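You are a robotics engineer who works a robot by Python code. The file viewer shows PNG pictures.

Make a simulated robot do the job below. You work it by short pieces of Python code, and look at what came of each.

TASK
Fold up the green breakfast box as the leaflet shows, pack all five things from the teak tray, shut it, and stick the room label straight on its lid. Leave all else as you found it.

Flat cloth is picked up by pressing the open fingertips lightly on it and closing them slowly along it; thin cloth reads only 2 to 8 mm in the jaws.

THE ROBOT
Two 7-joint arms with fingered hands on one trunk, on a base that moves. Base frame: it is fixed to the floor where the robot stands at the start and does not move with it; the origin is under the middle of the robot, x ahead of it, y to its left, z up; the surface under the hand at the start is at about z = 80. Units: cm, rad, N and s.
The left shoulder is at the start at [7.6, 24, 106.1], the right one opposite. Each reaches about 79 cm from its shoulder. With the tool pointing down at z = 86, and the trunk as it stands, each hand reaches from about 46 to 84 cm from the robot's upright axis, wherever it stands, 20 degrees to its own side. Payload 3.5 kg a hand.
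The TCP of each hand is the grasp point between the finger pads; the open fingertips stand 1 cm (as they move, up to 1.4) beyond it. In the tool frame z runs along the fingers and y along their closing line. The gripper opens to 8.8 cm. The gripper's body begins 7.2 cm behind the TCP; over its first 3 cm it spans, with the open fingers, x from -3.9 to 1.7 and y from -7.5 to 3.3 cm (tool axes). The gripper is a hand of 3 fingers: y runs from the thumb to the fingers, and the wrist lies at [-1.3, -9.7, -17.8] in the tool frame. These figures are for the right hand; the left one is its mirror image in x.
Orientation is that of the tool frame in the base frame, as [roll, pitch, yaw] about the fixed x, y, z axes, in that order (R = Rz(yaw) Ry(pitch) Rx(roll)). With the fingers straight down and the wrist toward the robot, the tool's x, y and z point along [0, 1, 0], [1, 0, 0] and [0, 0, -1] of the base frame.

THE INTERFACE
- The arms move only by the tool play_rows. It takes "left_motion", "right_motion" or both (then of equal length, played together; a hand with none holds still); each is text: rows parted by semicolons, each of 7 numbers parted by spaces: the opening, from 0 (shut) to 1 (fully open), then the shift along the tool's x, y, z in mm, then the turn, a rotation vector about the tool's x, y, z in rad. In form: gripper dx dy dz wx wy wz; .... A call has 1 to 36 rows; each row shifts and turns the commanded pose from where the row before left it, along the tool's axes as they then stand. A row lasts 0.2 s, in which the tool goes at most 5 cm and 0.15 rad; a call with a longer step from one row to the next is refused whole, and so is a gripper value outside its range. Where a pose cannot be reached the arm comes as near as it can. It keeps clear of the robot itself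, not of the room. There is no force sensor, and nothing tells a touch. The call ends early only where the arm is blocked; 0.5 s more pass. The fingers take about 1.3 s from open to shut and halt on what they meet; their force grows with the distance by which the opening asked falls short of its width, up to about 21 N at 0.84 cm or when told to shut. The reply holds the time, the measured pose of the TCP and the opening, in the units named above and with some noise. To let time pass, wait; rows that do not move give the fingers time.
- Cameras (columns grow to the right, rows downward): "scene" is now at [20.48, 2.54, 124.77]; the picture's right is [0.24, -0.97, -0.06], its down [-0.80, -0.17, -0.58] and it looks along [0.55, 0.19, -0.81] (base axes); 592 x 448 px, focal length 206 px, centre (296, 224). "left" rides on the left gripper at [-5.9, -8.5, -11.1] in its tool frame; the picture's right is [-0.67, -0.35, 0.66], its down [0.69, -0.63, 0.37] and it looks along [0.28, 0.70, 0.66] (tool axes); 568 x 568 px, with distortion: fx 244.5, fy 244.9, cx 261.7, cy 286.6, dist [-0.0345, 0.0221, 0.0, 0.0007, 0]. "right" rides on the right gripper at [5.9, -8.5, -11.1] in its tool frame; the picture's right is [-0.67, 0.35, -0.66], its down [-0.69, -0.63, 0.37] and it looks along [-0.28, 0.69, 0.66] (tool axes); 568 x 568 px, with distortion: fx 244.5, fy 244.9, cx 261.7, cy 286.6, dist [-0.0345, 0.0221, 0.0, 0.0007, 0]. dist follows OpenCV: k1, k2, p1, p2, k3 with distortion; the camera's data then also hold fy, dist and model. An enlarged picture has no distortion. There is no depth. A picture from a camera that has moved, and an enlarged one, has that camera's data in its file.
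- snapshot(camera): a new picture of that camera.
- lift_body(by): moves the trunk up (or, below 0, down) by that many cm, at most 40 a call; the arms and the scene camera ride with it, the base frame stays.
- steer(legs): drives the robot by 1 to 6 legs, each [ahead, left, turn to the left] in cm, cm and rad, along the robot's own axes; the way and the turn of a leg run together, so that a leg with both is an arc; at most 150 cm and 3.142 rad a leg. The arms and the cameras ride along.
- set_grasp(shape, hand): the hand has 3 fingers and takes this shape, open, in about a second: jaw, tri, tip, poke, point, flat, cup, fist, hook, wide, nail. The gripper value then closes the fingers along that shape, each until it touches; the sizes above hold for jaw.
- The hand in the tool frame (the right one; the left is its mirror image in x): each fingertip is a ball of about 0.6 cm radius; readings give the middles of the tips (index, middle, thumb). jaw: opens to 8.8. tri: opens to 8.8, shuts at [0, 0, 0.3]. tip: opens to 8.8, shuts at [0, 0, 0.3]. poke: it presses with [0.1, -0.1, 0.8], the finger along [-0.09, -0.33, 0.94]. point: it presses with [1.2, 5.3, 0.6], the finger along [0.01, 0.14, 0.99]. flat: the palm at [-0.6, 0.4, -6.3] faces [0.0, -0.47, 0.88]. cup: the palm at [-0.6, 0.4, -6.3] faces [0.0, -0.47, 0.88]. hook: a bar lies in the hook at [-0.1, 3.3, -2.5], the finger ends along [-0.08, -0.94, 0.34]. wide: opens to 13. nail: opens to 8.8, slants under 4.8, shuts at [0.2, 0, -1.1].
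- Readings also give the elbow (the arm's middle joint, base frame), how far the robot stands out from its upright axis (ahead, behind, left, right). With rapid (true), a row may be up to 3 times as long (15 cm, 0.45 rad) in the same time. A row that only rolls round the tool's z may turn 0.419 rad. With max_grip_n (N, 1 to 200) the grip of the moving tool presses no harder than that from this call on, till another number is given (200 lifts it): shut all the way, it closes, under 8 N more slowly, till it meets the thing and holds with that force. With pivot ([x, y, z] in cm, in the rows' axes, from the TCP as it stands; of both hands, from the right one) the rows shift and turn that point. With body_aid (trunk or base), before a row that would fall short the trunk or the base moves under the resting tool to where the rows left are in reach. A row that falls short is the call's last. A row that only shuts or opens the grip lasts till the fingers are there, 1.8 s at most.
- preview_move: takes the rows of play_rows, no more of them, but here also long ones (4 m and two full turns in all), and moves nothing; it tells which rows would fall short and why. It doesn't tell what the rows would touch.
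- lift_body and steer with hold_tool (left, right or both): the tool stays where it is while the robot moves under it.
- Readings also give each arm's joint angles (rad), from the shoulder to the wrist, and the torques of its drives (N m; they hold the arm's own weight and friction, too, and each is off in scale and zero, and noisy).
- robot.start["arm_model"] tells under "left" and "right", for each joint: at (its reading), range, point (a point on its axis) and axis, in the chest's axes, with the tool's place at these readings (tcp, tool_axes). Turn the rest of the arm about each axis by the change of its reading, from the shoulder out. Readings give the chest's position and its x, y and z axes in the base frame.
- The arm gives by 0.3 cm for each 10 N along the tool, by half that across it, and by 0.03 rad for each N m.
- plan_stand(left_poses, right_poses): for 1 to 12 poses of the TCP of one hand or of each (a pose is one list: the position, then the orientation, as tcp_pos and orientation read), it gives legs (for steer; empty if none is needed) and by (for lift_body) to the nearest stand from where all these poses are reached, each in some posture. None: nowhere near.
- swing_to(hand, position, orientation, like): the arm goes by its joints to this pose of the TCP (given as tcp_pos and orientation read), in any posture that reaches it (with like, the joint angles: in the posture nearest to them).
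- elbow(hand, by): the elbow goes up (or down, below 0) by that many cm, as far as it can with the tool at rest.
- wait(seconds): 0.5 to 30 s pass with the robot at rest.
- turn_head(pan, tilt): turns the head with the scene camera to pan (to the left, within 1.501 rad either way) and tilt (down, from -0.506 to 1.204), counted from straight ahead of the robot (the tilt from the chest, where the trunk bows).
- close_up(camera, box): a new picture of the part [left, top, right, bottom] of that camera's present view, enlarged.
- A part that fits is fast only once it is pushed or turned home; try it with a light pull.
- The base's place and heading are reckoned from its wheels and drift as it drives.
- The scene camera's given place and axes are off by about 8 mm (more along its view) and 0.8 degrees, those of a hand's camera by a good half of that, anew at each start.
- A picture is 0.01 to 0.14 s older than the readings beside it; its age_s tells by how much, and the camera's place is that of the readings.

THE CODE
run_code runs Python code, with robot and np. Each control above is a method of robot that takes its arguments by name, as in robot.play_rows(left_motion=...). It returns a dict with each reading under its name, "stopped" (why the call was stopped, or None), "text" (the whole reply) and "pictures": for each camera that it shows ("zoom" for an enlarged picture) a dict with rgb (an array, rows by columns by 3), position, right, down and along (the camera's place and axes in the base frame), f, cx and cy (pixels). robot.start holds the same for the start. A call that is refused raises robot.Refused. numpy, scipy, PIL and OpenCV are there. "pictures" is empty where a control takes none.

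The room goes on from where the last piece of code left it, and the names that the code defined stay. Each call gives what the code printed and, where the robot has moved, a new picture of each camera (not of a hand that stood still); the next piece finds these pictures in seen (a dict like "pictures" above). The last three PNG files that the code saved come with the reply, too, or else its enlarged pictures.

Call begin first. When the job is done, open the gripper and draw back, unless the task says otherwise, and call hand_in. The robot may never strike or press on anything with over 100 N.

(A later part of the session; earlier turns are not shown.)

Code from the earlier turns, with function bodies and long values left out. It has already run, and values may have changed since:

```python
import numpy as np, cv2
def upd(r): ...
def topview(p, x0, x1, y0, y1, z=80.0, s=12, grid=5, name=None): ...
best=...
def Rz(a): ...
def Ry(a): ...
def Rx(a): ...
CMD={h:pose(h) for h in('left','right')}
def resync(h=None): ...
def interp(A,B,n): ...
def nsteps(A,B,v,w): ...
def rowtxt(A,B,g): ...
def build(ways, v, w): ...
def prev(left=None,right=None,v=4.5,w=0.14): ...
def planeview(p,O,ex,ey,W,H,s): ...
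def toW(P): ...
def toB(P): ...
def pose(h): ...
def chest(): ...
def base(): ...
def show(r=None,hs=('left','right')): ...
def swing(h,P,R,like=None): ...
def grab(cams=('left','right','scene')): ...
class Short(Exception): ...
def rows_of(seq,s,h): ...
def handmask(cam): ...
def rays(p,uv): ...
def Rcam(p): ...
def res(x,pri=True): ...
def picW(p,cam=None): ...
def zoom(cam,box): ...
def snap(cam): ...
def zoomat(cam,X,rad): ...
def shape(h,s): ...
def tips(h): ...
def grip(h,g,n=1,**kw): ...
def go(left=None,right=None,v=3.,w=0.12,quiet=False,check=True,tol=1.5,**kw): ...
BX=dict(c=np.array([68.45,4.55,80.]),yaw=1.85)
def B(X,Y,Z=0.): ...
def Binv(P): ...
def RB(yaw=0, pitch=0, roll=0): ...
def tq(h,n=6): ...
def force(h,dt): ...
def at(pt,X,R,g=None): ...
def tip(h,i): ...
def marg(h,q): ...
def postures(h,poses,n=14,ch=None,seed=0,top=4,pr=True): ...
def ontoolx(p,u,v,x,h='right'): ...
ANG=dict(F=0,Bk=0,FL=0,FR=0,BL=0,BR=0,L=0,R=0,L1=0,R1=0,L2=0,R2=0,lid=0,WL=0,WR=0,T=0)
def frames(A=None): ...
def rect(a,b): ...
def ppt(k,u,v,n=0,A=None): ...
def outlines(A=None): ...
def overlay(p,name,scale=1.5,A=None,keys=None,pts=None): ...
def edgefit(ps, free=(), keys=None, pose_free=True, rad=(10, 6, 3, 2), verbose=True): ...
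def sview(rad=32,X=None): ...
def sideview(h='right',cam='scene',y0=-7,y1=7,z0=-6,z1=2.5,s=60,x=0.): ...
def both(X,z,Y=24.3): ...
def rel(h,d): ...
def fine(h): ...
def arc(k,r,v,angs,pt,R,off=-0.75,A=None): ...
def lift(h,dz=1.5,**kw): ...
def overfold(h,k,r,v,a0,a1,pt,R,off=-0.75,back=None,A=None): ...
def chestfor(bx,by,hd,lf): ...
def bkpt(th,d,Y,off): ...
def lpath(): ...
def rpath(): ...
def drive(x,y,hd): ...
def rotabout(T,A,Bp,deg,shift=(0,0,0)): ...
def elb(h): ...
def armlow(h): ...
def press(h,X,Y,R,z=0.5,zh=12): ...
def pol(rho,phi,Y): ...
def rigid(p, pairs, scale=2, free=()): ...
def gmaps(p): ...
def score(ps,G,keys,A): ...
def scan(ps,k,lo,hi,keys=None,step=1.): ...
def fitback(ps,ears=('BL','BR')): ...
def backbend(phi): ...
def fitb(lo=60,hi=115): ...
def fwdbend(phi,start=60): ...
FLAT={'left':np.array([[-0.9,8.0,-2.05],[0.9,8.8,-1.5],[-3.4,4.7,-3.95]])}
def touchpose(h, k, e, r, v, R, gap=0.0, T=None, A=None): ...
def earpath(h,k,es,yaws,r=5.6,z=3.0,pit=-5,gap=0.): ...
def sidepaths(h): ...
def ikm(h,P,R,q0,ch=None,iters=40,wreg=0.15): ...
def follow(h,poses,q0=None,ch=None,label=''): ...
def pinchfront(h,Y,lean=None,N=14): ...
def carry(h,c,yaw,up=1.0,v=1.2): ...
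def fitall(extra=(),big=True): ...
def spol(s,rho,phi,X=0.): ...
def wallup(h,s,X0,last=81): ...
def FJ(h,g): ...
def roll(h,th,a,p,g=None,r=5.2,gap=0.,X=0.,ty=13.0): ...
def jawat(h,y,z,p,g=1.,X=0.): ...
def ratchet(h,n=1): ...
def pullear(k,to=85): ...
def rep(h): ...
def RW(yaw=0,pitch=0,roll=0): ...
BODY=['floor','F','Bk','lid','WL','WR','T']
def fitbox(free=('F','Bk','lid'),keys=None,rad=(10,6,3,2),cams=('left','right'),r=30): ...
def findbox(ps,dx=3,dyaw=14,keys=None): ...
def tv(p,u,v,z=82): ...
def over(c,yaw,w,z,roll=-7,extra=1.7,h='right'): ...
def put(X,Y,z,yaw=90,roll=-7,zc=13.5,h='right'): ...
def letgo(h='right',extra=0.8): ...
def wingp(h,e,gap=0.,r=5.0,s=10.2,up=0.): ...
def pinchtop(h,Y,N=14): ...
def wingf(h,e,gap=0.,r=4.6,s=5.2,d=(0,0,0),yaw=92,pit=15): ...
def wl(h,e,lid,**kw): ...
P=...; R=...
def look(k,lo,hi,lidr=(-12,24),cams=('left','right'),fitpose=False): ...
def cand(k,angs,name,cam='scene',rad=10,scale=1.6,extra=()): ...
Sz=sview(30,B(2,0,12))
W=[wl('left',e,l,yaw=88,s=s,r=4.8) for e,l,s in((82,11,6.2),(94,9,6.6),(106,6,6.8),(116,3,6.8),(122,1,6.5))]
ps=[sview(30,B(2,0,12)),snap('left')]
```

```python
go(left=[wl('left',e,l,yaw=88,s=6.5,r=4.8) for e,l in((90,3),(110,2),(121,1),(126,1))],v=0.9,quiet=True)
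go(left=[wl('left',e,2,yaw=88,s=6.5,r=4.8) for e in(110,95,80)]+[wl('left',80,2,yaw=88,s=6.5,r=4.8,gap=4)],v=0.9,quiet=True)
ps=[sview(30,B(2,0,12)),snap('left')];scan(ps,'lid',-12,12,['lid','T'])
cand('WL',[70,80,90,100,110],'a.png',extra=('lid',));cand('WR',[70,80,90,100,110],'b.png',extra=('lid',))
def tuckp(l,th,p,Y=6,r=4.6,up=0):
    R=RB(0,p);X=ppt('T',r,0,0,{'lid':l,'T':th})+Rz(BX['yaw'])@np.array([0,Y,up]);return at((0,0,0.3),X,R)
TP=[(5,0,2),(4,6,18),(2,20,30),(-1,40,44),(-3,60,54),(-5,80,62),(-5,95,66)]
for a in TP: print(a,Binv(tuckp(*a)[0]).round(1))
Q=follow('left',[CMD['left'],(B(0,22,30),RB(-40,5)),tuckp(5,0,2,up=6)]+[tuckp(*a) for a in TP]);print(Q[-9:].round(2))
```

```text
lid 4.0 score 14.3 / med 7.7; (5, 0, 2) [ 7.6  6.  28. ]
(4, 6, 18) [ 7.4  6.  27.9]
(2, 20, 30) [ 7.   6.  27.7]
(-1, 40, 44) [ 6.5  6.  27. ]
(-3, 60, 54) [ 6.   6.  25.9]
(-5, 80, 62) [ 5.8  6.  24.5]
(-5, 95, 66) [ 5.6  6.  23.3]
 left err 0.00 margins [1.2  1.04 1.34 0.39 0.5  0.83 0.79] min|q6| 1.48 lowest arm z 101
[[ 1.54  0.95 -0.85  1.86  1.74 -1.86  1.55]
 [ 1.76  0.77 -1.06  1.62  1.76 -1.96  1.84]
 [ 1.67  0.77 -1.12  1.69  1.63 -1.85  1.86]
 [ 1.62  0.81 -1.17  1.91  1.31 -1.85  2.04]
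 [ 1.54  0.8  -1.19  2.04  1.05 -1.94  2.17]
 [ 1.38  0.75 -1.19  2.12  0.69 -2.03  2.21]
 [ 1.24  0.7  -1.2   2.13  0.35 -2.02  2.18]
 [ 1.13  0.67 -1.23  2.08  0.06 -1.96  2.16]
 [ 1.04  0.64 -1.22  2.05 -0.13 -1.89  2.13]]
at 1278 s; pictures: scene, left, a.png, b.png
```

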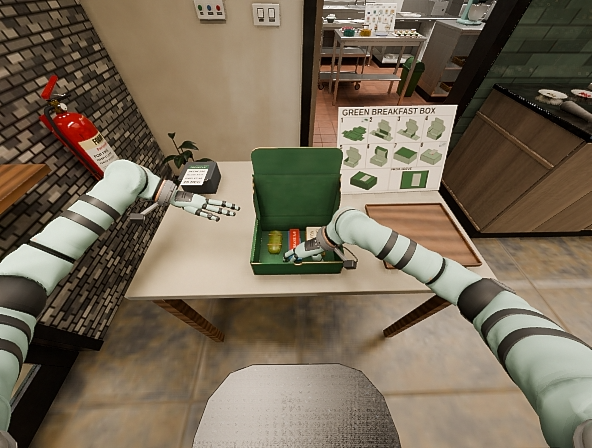

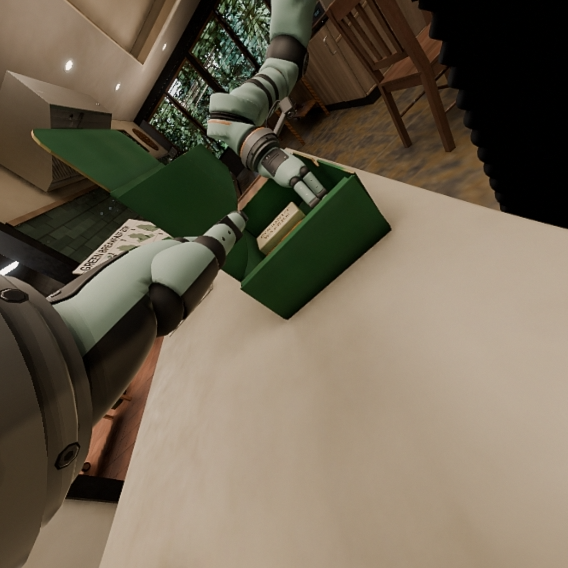

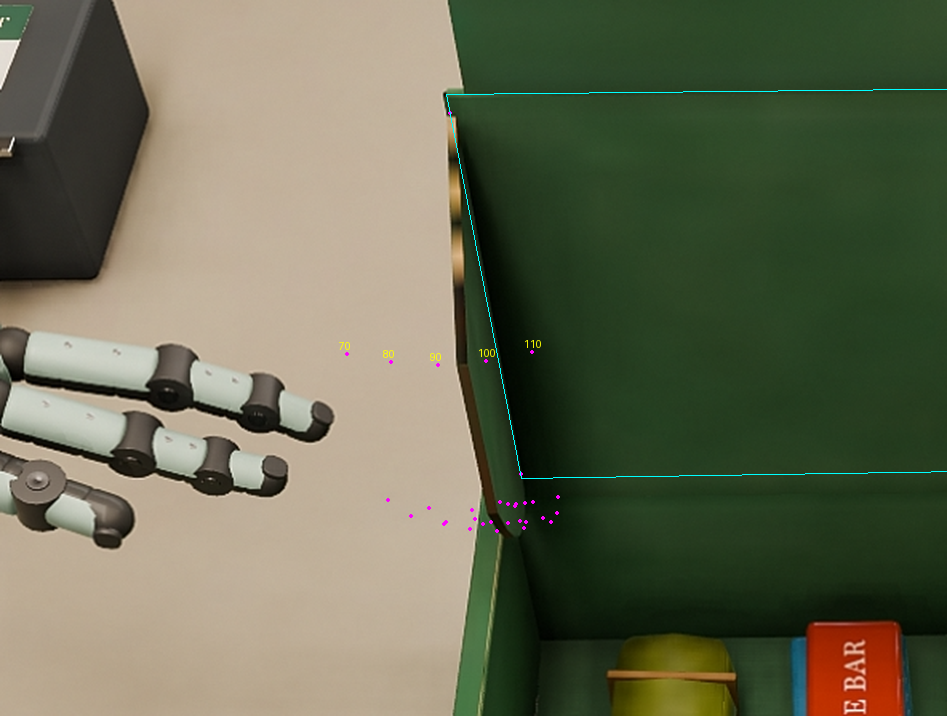

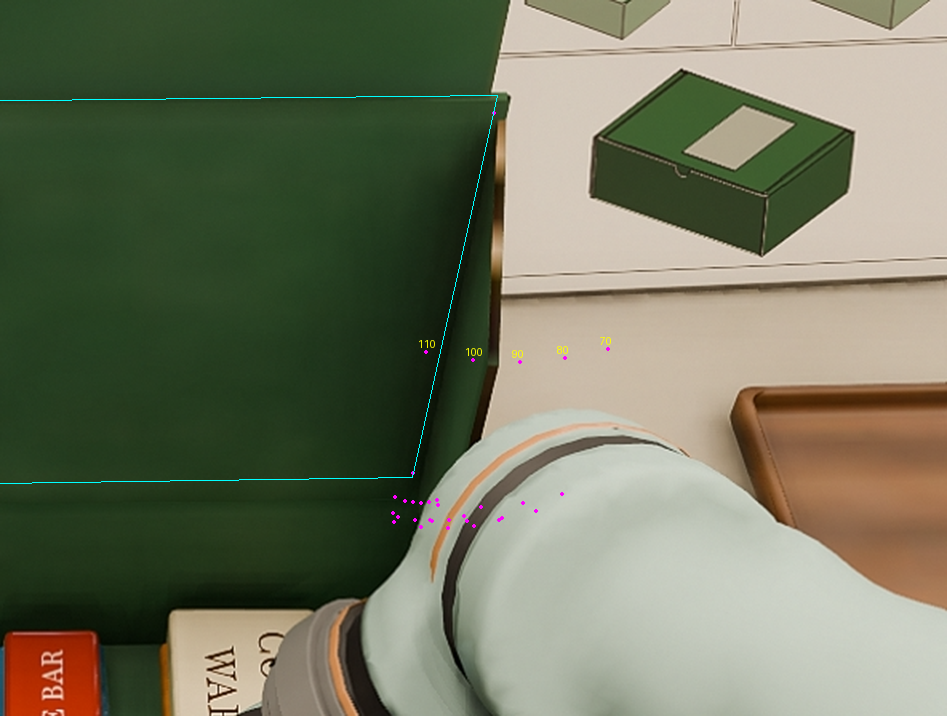

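```python
ANG.update(WL=95,WR=96,T=-1)
go(left=[(B(0,26,16),RB(-75,8)),(B(0,24,28),RB(-45,5))],quiet=True)
shape('left','jaw')
ps=[sview(30,B(2,0,14)),snap('left')]
edgefit(ps,free=('lid','T'),keys=['floor','F','Bk','lid','T'],rad=(5,3,2))
l0,t0=ANG['lid'],ANG['T']
go(left=[(B(2,16,34),RB(-20,4),0.6),tuckp(l0,t0,2,up=6)[:2]+(0.45,)],quiet=True);fine('left')
go(left=[tuckp(l0,t0,2)],v=1.2,quiet=True)
grip('left',0,2,max_grip_n=18);rep('left')
Sz=sview(30,B(2,0,14));overlay(Sz,'a.png',1.5,keys=BODY)
```

```text
left jaw [[-0.5, 5.29, 0.08], [0.9, 5.31, 0.24], [-0.92, -4.3, 0.29]] 8.4
fit c [62.41 -1.94 80.  ] yaw 1.78 {'lid': np.float64(3.5), 'T': np.float64(-2.2)} n [259, 290] med 0.50
0.0 [[8.71, 5.32, 27.54], [8.67, 7.01, 27.5], [7.7, 5.8, 27.56]] [ 0.03 -0.08 -0.28]
at 1293 s; pictures: scene, left, a.png
```

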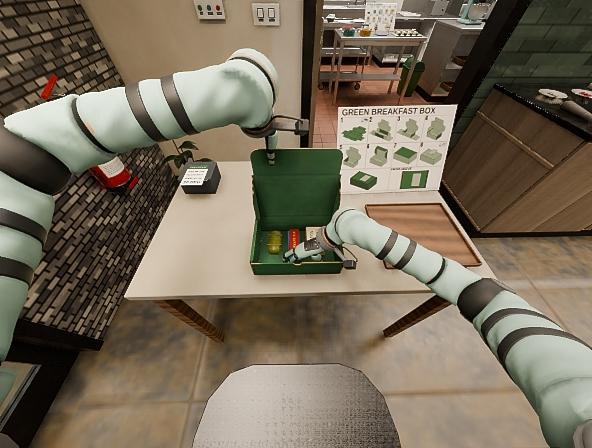

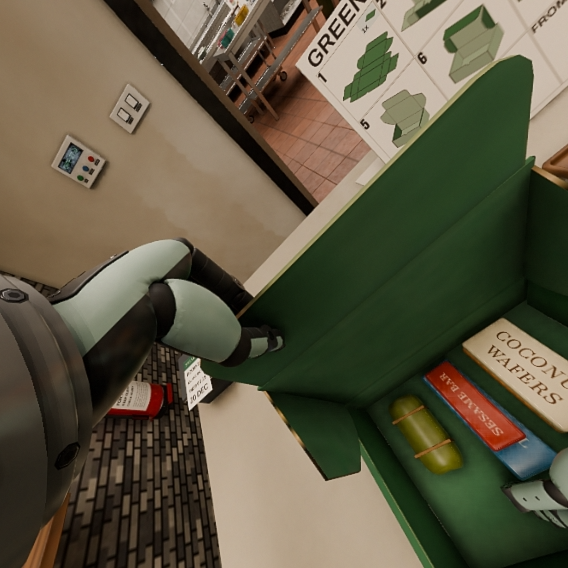

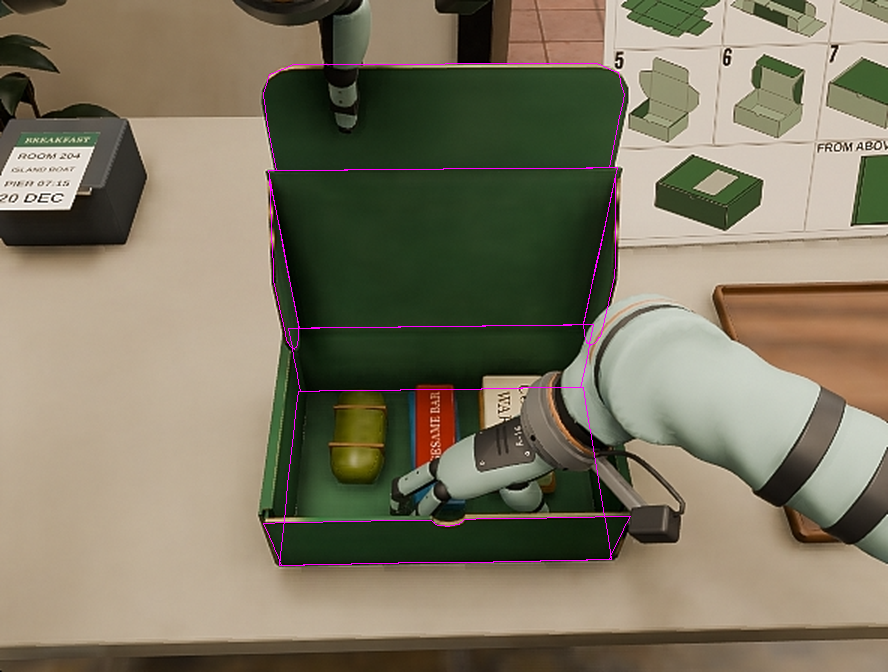

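```python
go(left=[tuckp(4,6,20),tuckp(3,18,32)],v=0.6,w=0.06)
def lookT(lidr=(-15,25),Tr=(-20,110),cams=('left',)):
    ps=[sview(30,B(2,0,14))]+[snap(c) for c in cams];G=[gmaps(p) for p in ps]
    best=max((score(ps,G,['lid','T','WL','WR'],{'lid':l,'T':t}),l,t) for l in np.arange(lidr[0],lidr[1],1.5) for t in np.arange(Tr[0],Tr[1],3.))
    ANG['lid'],ANG['T']=best[1:];print(best)
    overlay(ps[0],'a.png',1.5,keys=BODY);overlay(ps[1],'b.png',1.5,keys=BODY);return ps
ps=lookT((-8,12),(-10,45));rep('left')
```

```text
left at [ 68.84   4.4  107.74] err [-0.15  0.13  0.02] rot [-0.   0.4 -0.6] w 0.0 q [ 1.6   0.83 -1.27  2.08  1.04 -1.92  2.23]
(np.float64(18.923778286629393), np.float64(7.0), np.float64(5.0))
0.0 [[7.07, 5.68, 27.69], [7.04, 7.19, 27.58], [6.22, 6.18, 27.22]] [-0.15  0.13  0.02]
at 1298 s; pictures: scene, left, a.png, b.png
```

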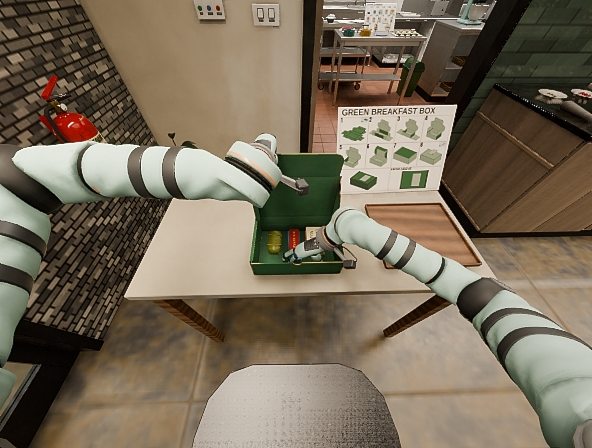

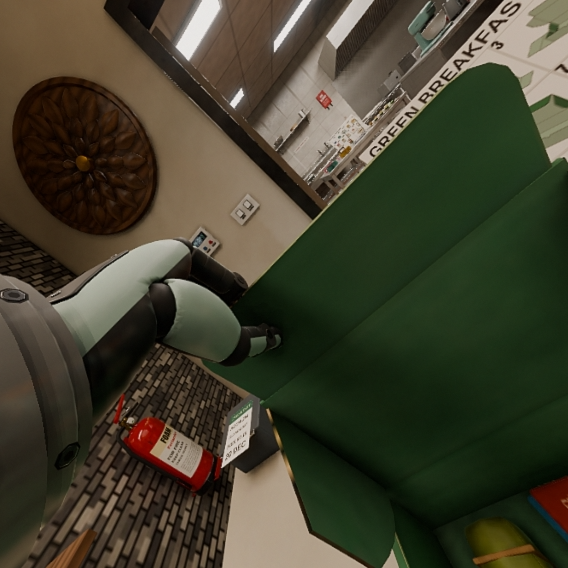

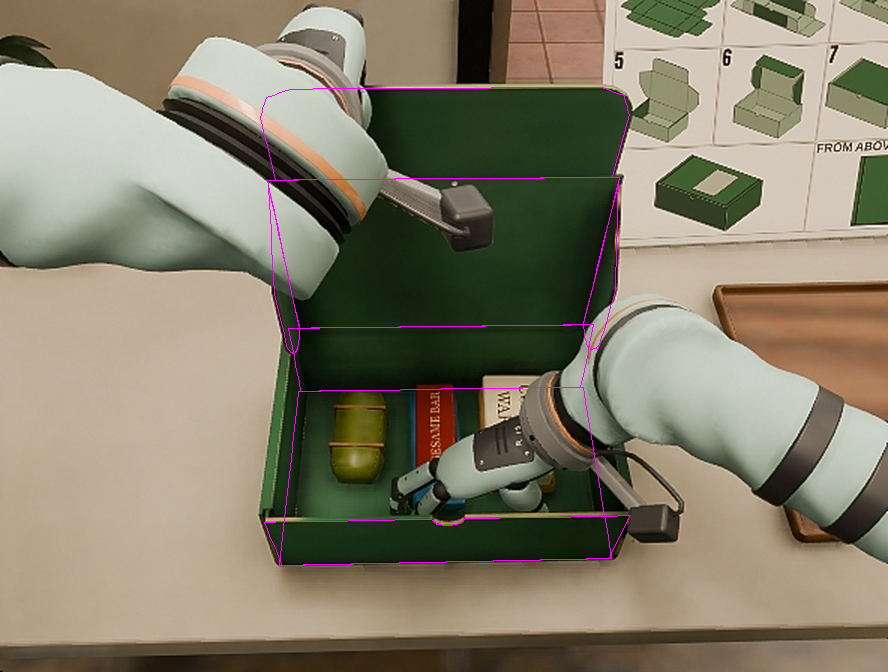

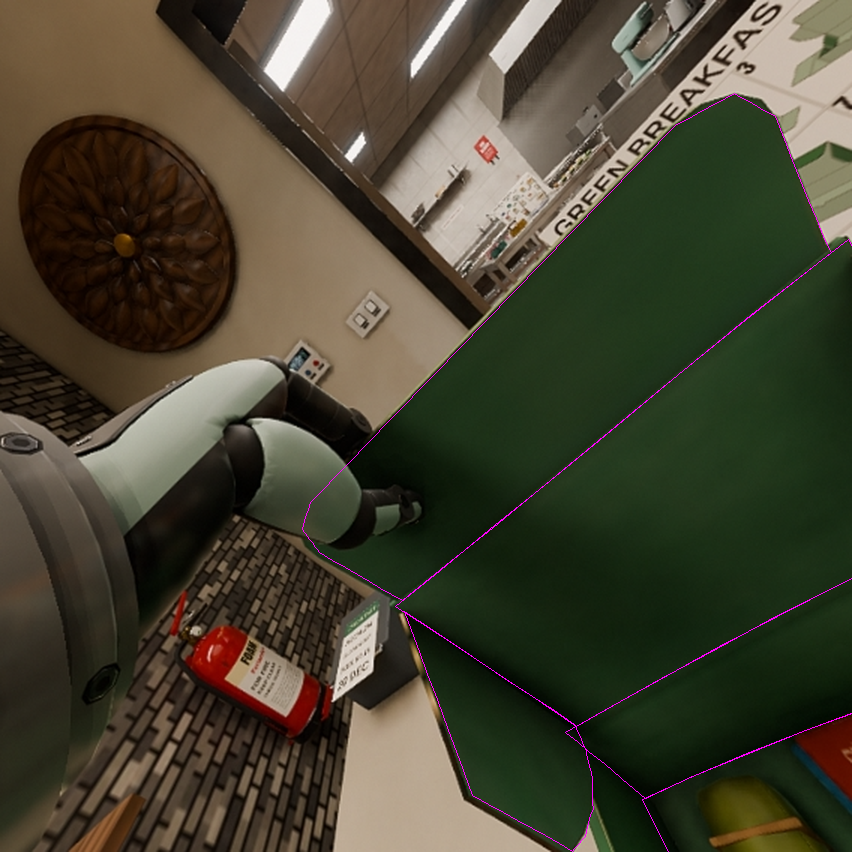

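```python
go(left=[tuckp(3,20,44),tuckp(1,32,54)],v=0.5,w=0.06)
ps=lookT((-8,14),(-10,60));rep('left')
```

```text
left at [ 68.31   4.29 107.29] err [-0.25  0.04  0.05] rot [ 0.   0.9 -0.3] w 0.0 q [ 1.49  0.78 -1.41  2.16  0.58 -2.1   2.43]
(np.float64(20.384610817103095), np.float64(4.0), np.float64(29.0))
0.0 [[6.53, 5.59, 27.41], [6.53, 7.09, 27.29], [5.81, 6.04, 26.65]] [-0.25  0.04  0.05]
at 1303 s; pictures: scene, left, a.png, b.png
```

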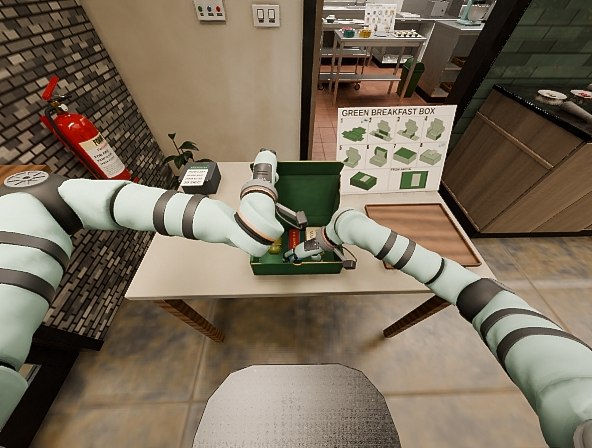

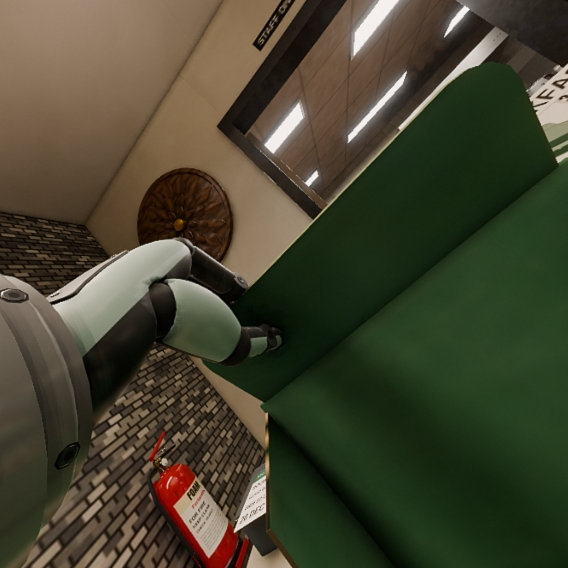

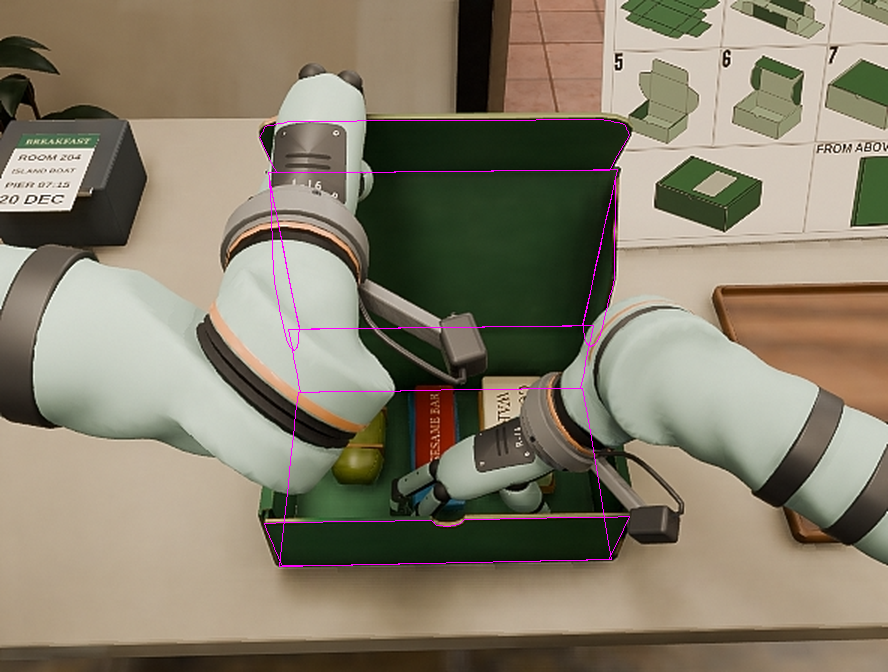

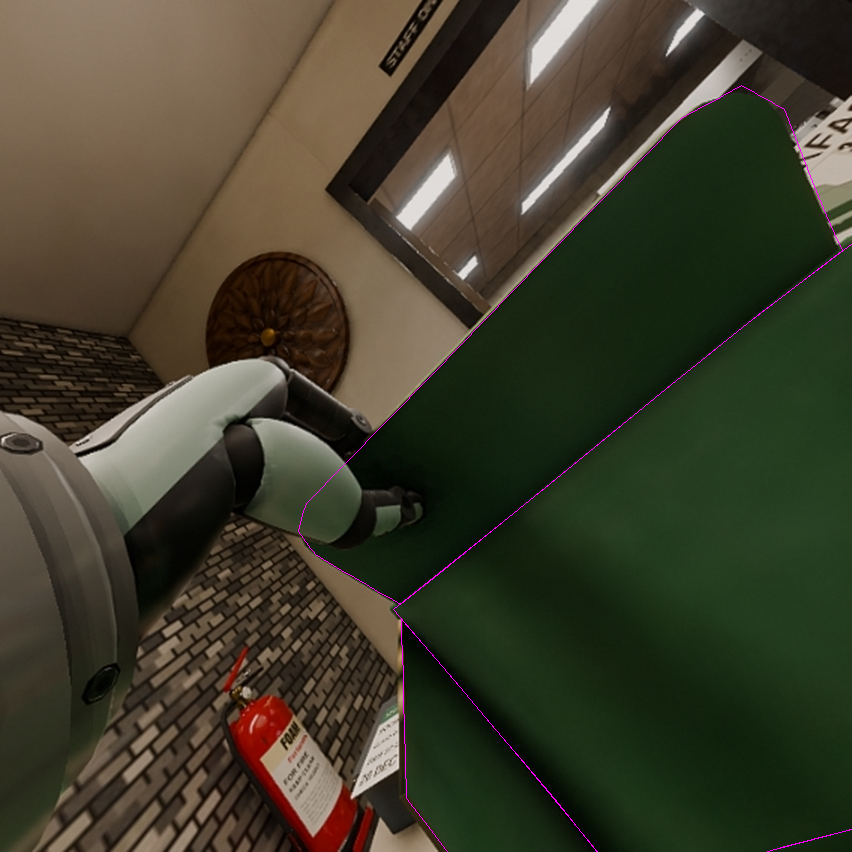

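```python
go(left=[tuckp(0,45,58),tuckp(-2,60,62),tuckp(-3,72,65)],v=0.5,w=0.06)
ps=lookT((-12,10),(40,100));rep('left')
```

```text
left at [ 67.39   4.15 105.12] err [-0.3  -0.08  0.12] rot [ 0.3 -0.1 -0.4] w 0.0 q [ 1.39  0.72 -1.52  2.12  0.28 -2.2   2.53]
(np.float64(20.339641746653733), np.float64(0.0), np.float64(70.0))
0.0 [[5.4, 5.71, 25.25], [5.55, 6.91, 25.36], [5.14, 5.9, 24.53]] [-0.3  -0.08  0.12]
at 1307 s; pictures: scene, left, a.png, b.png
```

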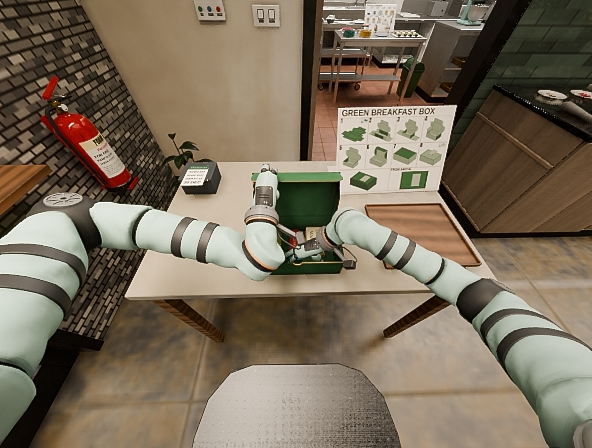

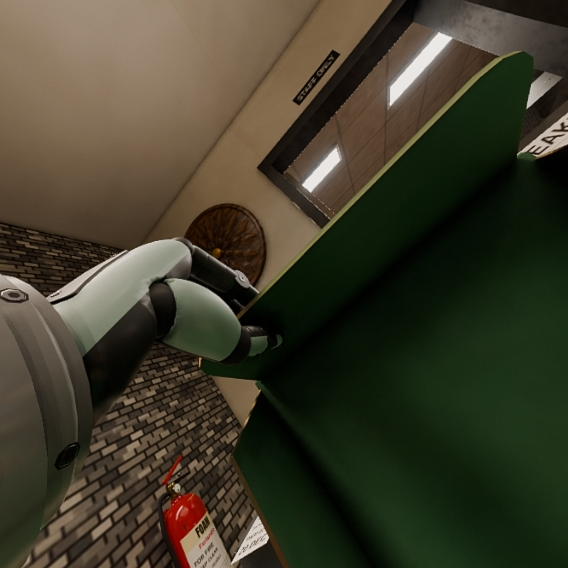

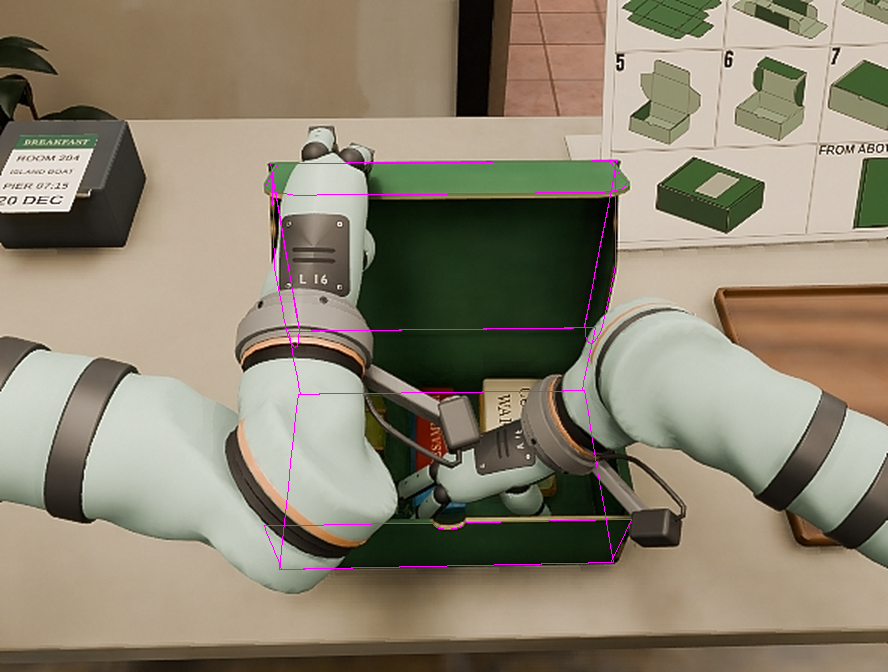

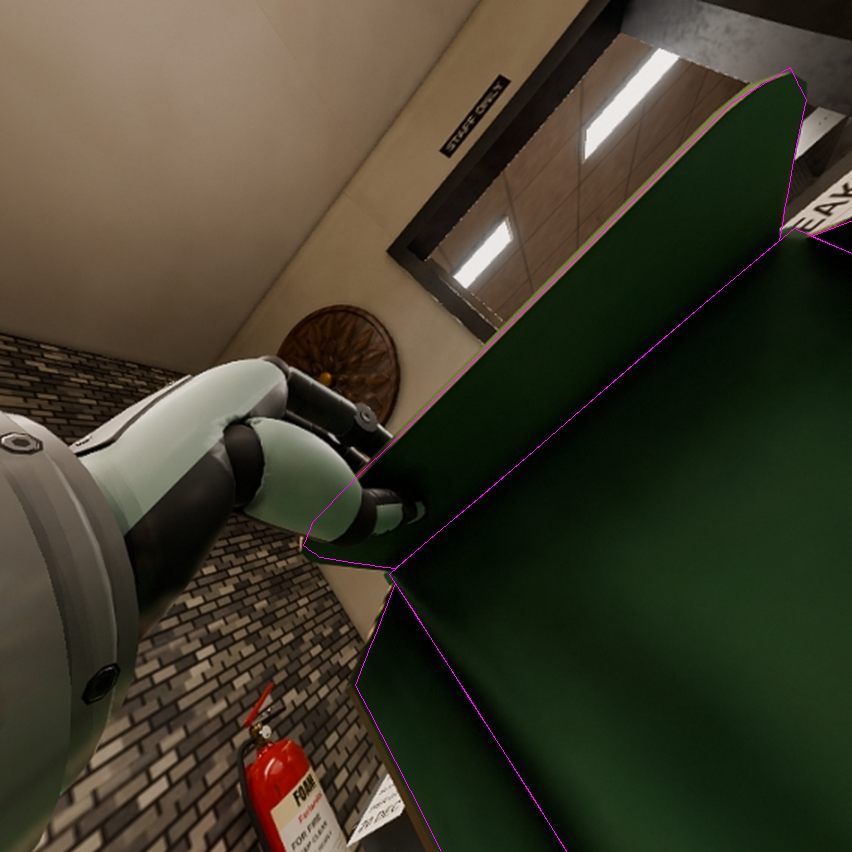

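```python
go(left=[tuckp(-5,85,68),tuckp(-6,100,71)],v=0.5,w=0.06)
ps=lookT((-12,10),(70,120));rep('left')
go(left=[tuckp(-3,80,66),tuckp(-1,66,62)],v=0.7,w=0.06,quiet=True)
grip('left',0.45,3,max_grip_n=200)
P,R=CMD['left'];go(left=[(P-R[:,2]*6,R),(B(-4,18,32),RB(-25,25),1.0)],v=2,quiet=True)
ps=[sview(30,B(2,0,14)),snap('left')];G=[gmaps(p) for p in ps]
best=max((score(ps,G,['lid','T','WL','WR'],{'lid':l,'T':t}),l,t) for l in np.arange(-8,14,1.5) for t in np.arange(40,90,3.));ANG['lid'],ANG['T']=best[1:];print(best)
overlay(ps[0],'b.png',1.5,keys=BODY);overlay(ps[1],'c.png',1.5,keys=BODY)
```

```text
left at [ 67.69   4.26 103.45] err [-0.39  0.02  0.53] rot [ 0.6 -0.9 -0.2] w 0.0 q [ 1.36  0.68 -1.61  2.02  0.13 -2.24  2.62]
(np.float64(24.58027141288886), np.float64(-3.0), np.float64(97.0))
0.0 [[5.84, 5.41, 23.78], [5.99, 7.04, 23.8], [5.46, 5.85, 22.7]] [-0.39  0.02  0.53]
Traceback (most recent call last):
  File "code160", line 5, in <module>
    P,R=CMD['left'];go(left=[(P-R[:,2]*6,R),(B(-4,18,32),RB(-25,25),1.0)],v=2,quiet=True)
                    ~~^^^^^^^^^^^^^^^^^^^^^^^^^^^^^^^^^^^^^^^^^^^^^^^^^^^^^^^^^^^^^^^^^^^
  File "code24", line 11, in go
    if not t.startswith('every row is in reach'): raise Short('PREVIEW: '+t)
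                                                  ^^^^^^^^^^^^^^^^^^^^^^^^^^
Short: PREVIEW: left hand would fall short: row 6, 7, 8, 9, 10 (row 6: joint 4 at its end (1 is at the shoulder); short by 1.6 cm and 0.105 rad; another posture of the arm reaches the last pose; with body_aid the robot looks for a place from which the rows are in reach)
left fingertips at the last pose, as now bent (base frame): [[78.2, 25.4, 112.7], [77.5, 24.1, 112.7], [82.3, 23.0, 110.5]]
at 1317 s; pictures: scene, left, a.png, b.png
```

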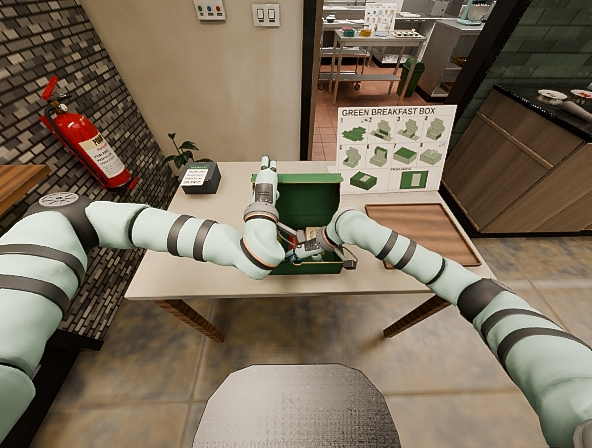

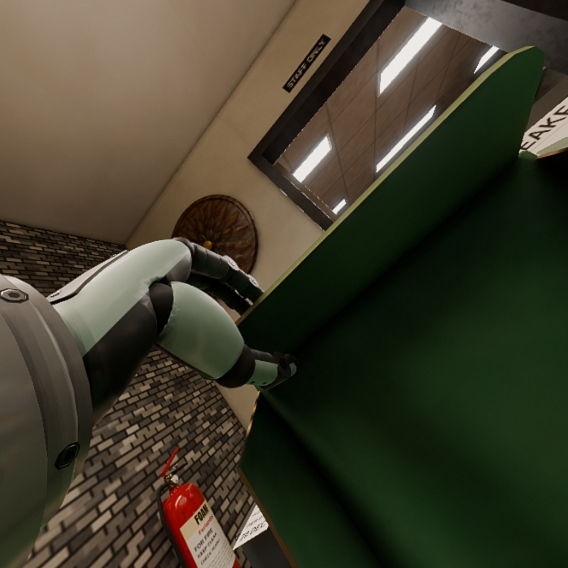

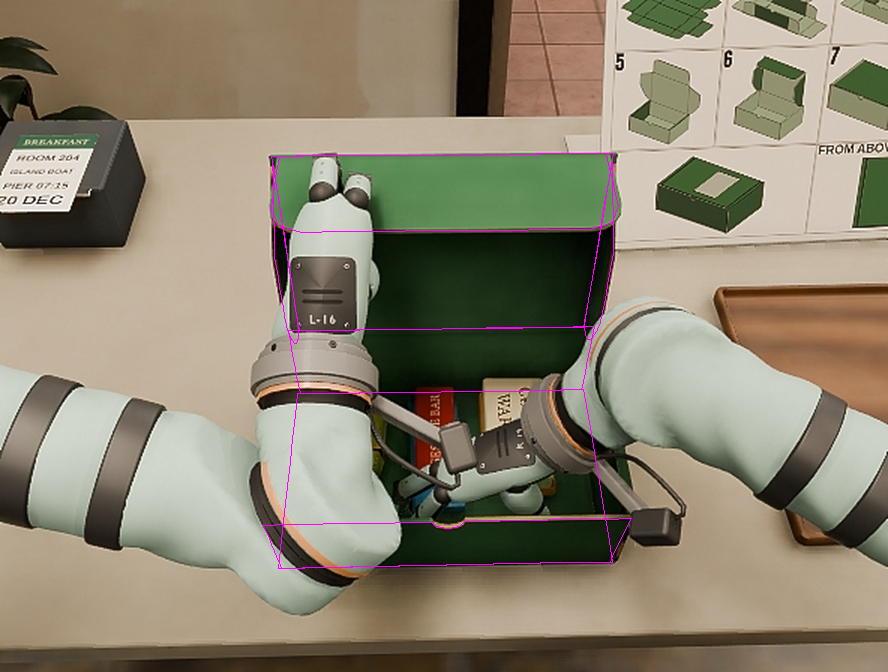

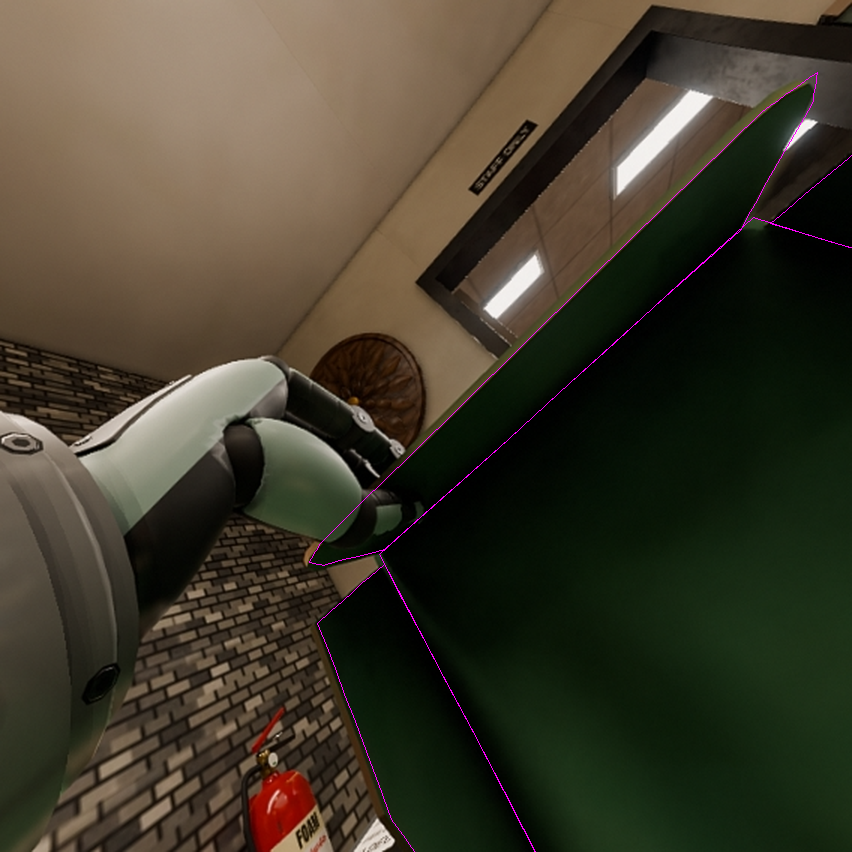

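```python
P,R=CMD['left'];P1=P-R[:,2]*4
go(left=[(P1,R),(P1+[1,6,2],RB(-8,45)),(B(3,22,31),RB(-30,20),1.0)],v=2,quiet=True)
ps=[sview(30,B(2,0,14)),snap('left')];G=[gmaps(p) for p in ps]
best=max((score(ps,G,['lid','T','WL','WR'],{'lid':l,'T':t}),l,t) for l in np.arange(-8,14,1.5) for t in np.arange(40,90,3.));ANG['lid'],ANG['T']=best[1:];print(best)
overlay(ps[0],'b.png',1.5,keys=BODY);overlay(ps[1],'c.png',1.5,keys=BODY);show()
```

```text
(np.float64(33.62387595952027), np.float64(1.0), np.float64(70.0))
left [ 64.61  20.18 110.8 ] z [ 0.3  -0.16 -0.94] y [ 0.83 -0.44  0.34] w 7.97 q [ 1.77  1.64 -1.49  2.17  1.45 -0.67  0.89] elb [ 30.98  48.29 126.47]
right [57.27 -3.86 81.08] z [ 0.01  0.03 -1.  ] y [-0.01  1.    0.03] w 7.84 q [ 0.8   0.58 -0.82  1.71  1.64 -1.34 -0.26] elb [ 41.41 -36.92  96.41]
clock 1322.6 base [13.98, -2.15, 0.018] chest [ 15.    -1.83 115.81] [0.13 0.   0.99]
at 1323 s; pictures: scene, left, b.png, c.png
```

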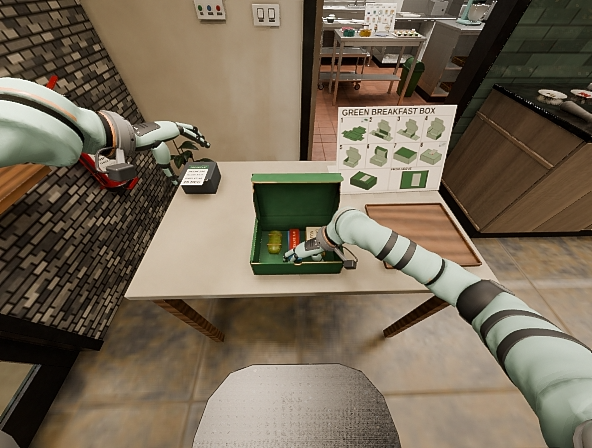

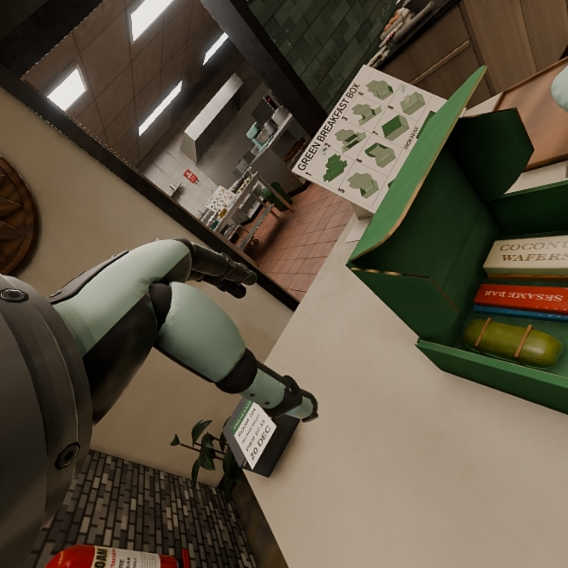

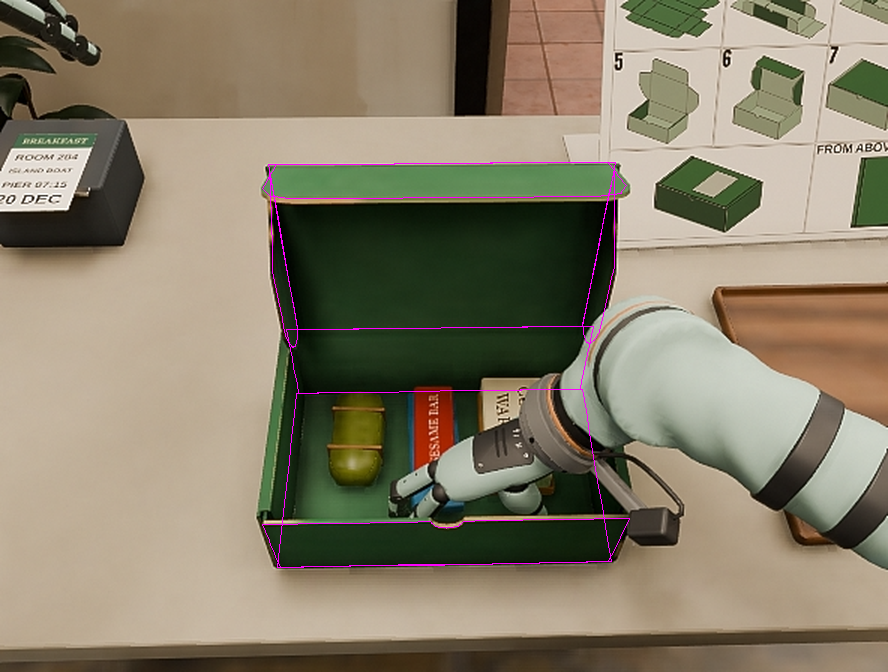

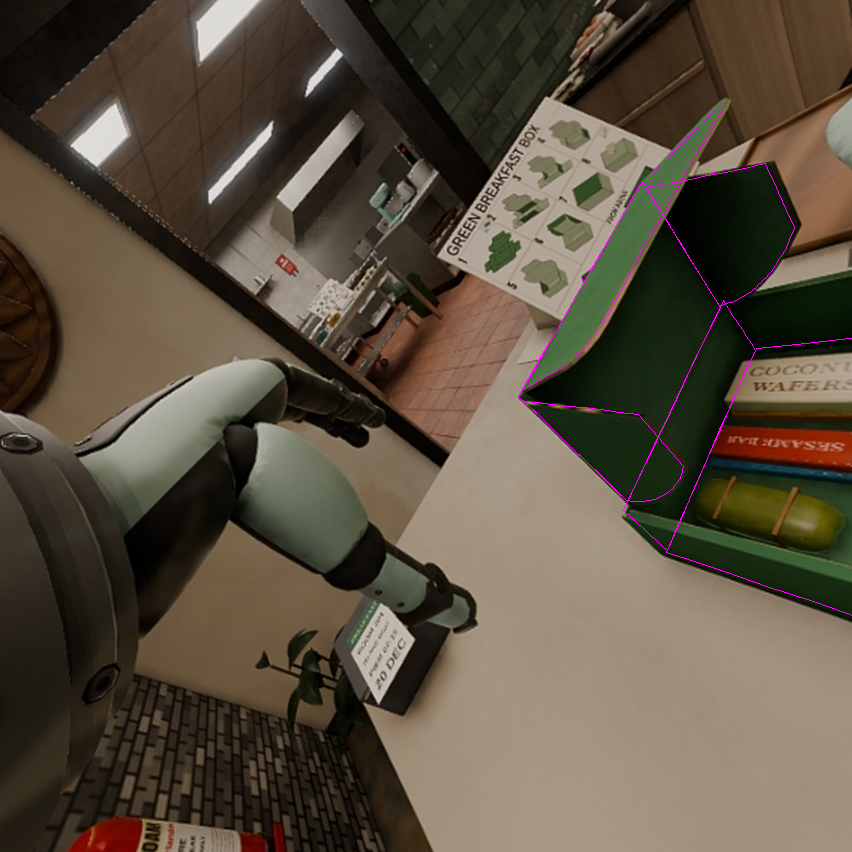

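```python
lift('right',2);go(right=[(B(-5.5,-1.5,7),RB(88,2)),(B(-7,-1.5,11),RB(88,2,-8)),(B(-13,-14,13),RB(70,5))],v=2,quiet=True)
shape('right','flat')
JT3={'left':np.array([[-0.5,4.9,0.25],[0.9,5.05,0.3],[-0.3,-5,0.15]]),'right':np.array([[0.5,4.9,0.25],[-0.9,5.05,0.3],[0.3,-5,0.15]])}
def lidp(l,s,gap=0.,Y=2.0,up=0.,roll=0):
    R=RB(-90,0,roll);A={'lid':l};X=ppt('lid',s,Y,0,A);N=ppt('lid',s,Y,1,A)-X
    d=((JT3['left']@R.T)@N).max()
    return (X-N*(0.75+gap+d)+[0,0,up],R,1.0)
RBt=lambda: RB(62,12)
def tipat(X,R=None,h='right'): return at(FLAT[h][1],X,RBt() if R is None else R)[:2]
def flapp(l,th,r=4.2,gap=0.,Y=-0.5):
    A={'lid':l,'T':th};X=ppt('T',r,Y,-0.75-gap,A);return tipat(X)
print(Binv(ppt('lid',10,3)),Binv(ppt('T',3,3)))
LP=[(1,13.3),(15,12),(30,9.5),(42,7),(53,5.5),(66,5.5),(75,5.5),(93,5.5)]
for a in LP: print(a,Binv(lidp(*a)[0]).round(1))
for a in((53,70),(53,102),(66,102),(72,102)): print(a,Binv(flapp(*a)[0]+FLAT['right']@RBt().T).round(1).tolist(),Binv(ppt('T',7.2,0,0,{'lid':a[0],'T':a[1]})).round(1))
for lf in(8,14):
    ch=chestfor(14,-2.1,1,lf)
    Q=follow('left',[CMD['left'],lidp(1,13.3,1.5,up=5)]+[lidp(*a) for a in LP],ch=ch);print(Q[-9:][[0,1,-1]])
    Q=follow('right',[CMD['right'],tipat(B(-9.0,0,3)),flapp(53,70,gap=1),flapp(53,102),flapp(72,102)],ch=ch);print(Q[-1])
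```

```text
right flat [[0.94, 7.67, -1.58], [-0.84, 8.47, -1.1], [4.07, 4.38, -3.9]] 8.07
[ 8.7   3.   17.78] [ 6.1  3.  24.2]
(1, 13.3) [10.1  2.  21. ]
(15, 12) [ 7.1  2.  19.8]
(30, 9.5) [ 5.2  2.  16.8]
(42, 7) [ 5.  2. 14.]
(53, 5.5) [ 4.9  2.  12.3]
(66, 5.5) [ 4.   2.  11.4]
(75, 5.5) [ 3.5  2.  10.6]
(93, 5.5) [2.9 2.  8.8]
(53, 70) [[-9.4, -0.4, 16.5], [-7.4, -0.5, 16.2], [-13.3, -2.5, 17.7]] [-9.6  0.  14. ]
(53, 102) [[-8.0, -0.4, 14.6], [-6.0, -0.5, 14.3], [-11.9, -2.5, 15.8]] [-6.8 -0.  11.3]
(66, 102) [[-9.1, -0.4, 11.2], [-7.1, -0.5, 10.9], [-13.0, -2.5, 12.4]] [-7.1  0.   7.8]
(72, 102) [[-9.3, -0.4, 9.6], [-7.3, -0.5, 9.2], [-13.2, -2.5, 10.8]] [-7.1  0.   6.2]
 left err 0.00 margins [1.21 0.89 1.1  0.35 0.55 1.16 2.13] min|q6| 0.67 lowest arm z 102
[[ 1.61  0.5  -0.89  0.88  2.32 -1.7  -0.36]
 [ 1.46  0.5  -0.8   1.04  2.16 -1.66 -0.32]
 [ 1.06  0.49 -0.72  1.43  1.83 -1.55 -0.24]]
 right err 0.01 margins [1.39 1.07 1.95 0.09 1.14 1.39 2.49] min|q6| 1.11 lowest arm z 91
[ 0.32  0.67 -0.48  2.28  1.26 -1.35  0.22]
 left err 0.01 margins [1.42 0.78 1.08 0.4  0.62 1.23 2.01] min|q6| 0.56 lowest arm z 105
[[ 1.5   0.38 -0.89  0.7   2.25 -1.63 -0.54]
 [ 1.35  0.39 -0.81  0.85  2.1  -1.58 -0.51]
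 [ 0.97  0.38 -0.73  1.21  1.76 -1.46 -0.46]]
 right err 0.00 margins [1.35 1.04 1.87 0.24 1.26 1.6  2.71] min|q6| 0.92 lowest arm z 94
[ 0.28  0.69 -0.62  2.09  1.18 -1.09  0.04]
at 1331 s; pictures: scene, right
```

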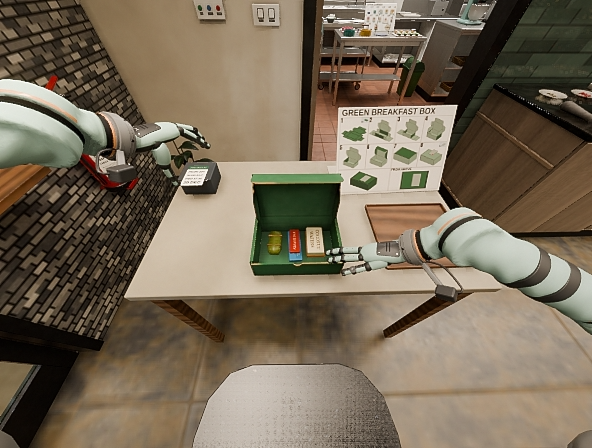

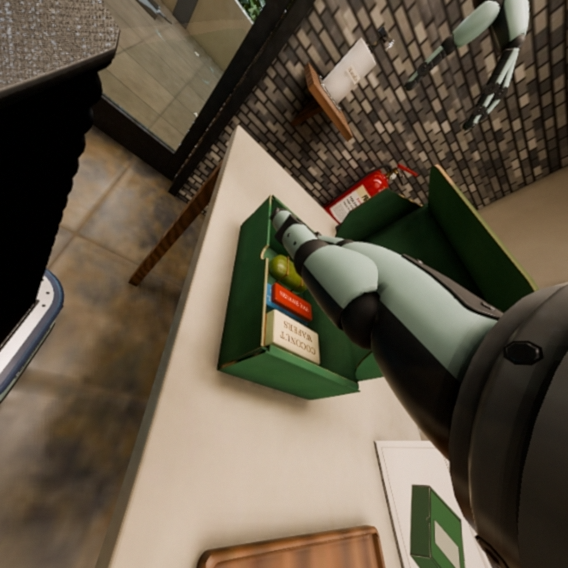

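```python
r=upd(robot.lift_body(by=3));resync()
ps=fitbox(rad=(5,3,2),free=('F','lid','T'),keys=['floor','F','Bk','lid','T']);print(ANG['Bk'])
Rs=RB(68,12)
go(right=[tipat(B(-12,-1,9),Rs),tipat(B(-11,0,3.5),Rs)],left=[(B(9,14,30),RB(-60,5)),lidp(ANG['lid'],13.3,1.5,up=6)],quiet=True)
fine('right');fine('left')
go(right=[tipat(B(-9.1,0,3.5),Rs)],left=[lidp(ANG['lid'],13.3,1.2)],v=1.2)
print(Binv(tips('left')),Binv(tips('right')))
go(left=[lidp(*a) for a in((3,13.3),(15,12),(30,9.5))],v=0.8)
ps=lookT((15,45),(55,90),cams=('right','left'))
```

```text
fit c [62.33 -1.92 80.  ] yaw 1.88 {'F': np.float64(86.3), 'lid': np.float64(1.4), 'T': np.float64(69.5)} n [283, 162, 201] med 0.45
87
left at [ 73.39   0.41 101.26] err [-0.04 -0.04  0.24] rot [-0.  -0.  -0.4] w 7.97 q [ 1.49  0.48 -1.02  0.89  2.29 -1.5  -0.52]
right at [49.46 -9.65 80.15] err [-0.08  0.04 -0.05] rot [0.3 0.  0.1] w 0.01 q [ 0.48  0.91 -0.96  2.06  1.13 -0.72 -0.  ]
[[10.6  -3.04 21.03]
 [11.95 -3.07 20.87]
 [11.16  6.93 21.14]] [[-11.22  -0.24   3.4 ]
 [ -9.04   0.06   3.63]
 [-14.88  -2.52   5.03]]
left at [67.37  0.16 97.19] err [-0.1  -0.09  0.34] rot [-0.3  0.  -0. ] w 7.87 q [ 1.36  0.64 -1.1   1.32  2.15 -1.29 -0.38]
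(np.float64(24.457649564407582), np.float64(25.5), np.float64(70.0))
at 1347 s; pictures: scene, right, left, a.png, b.png
```

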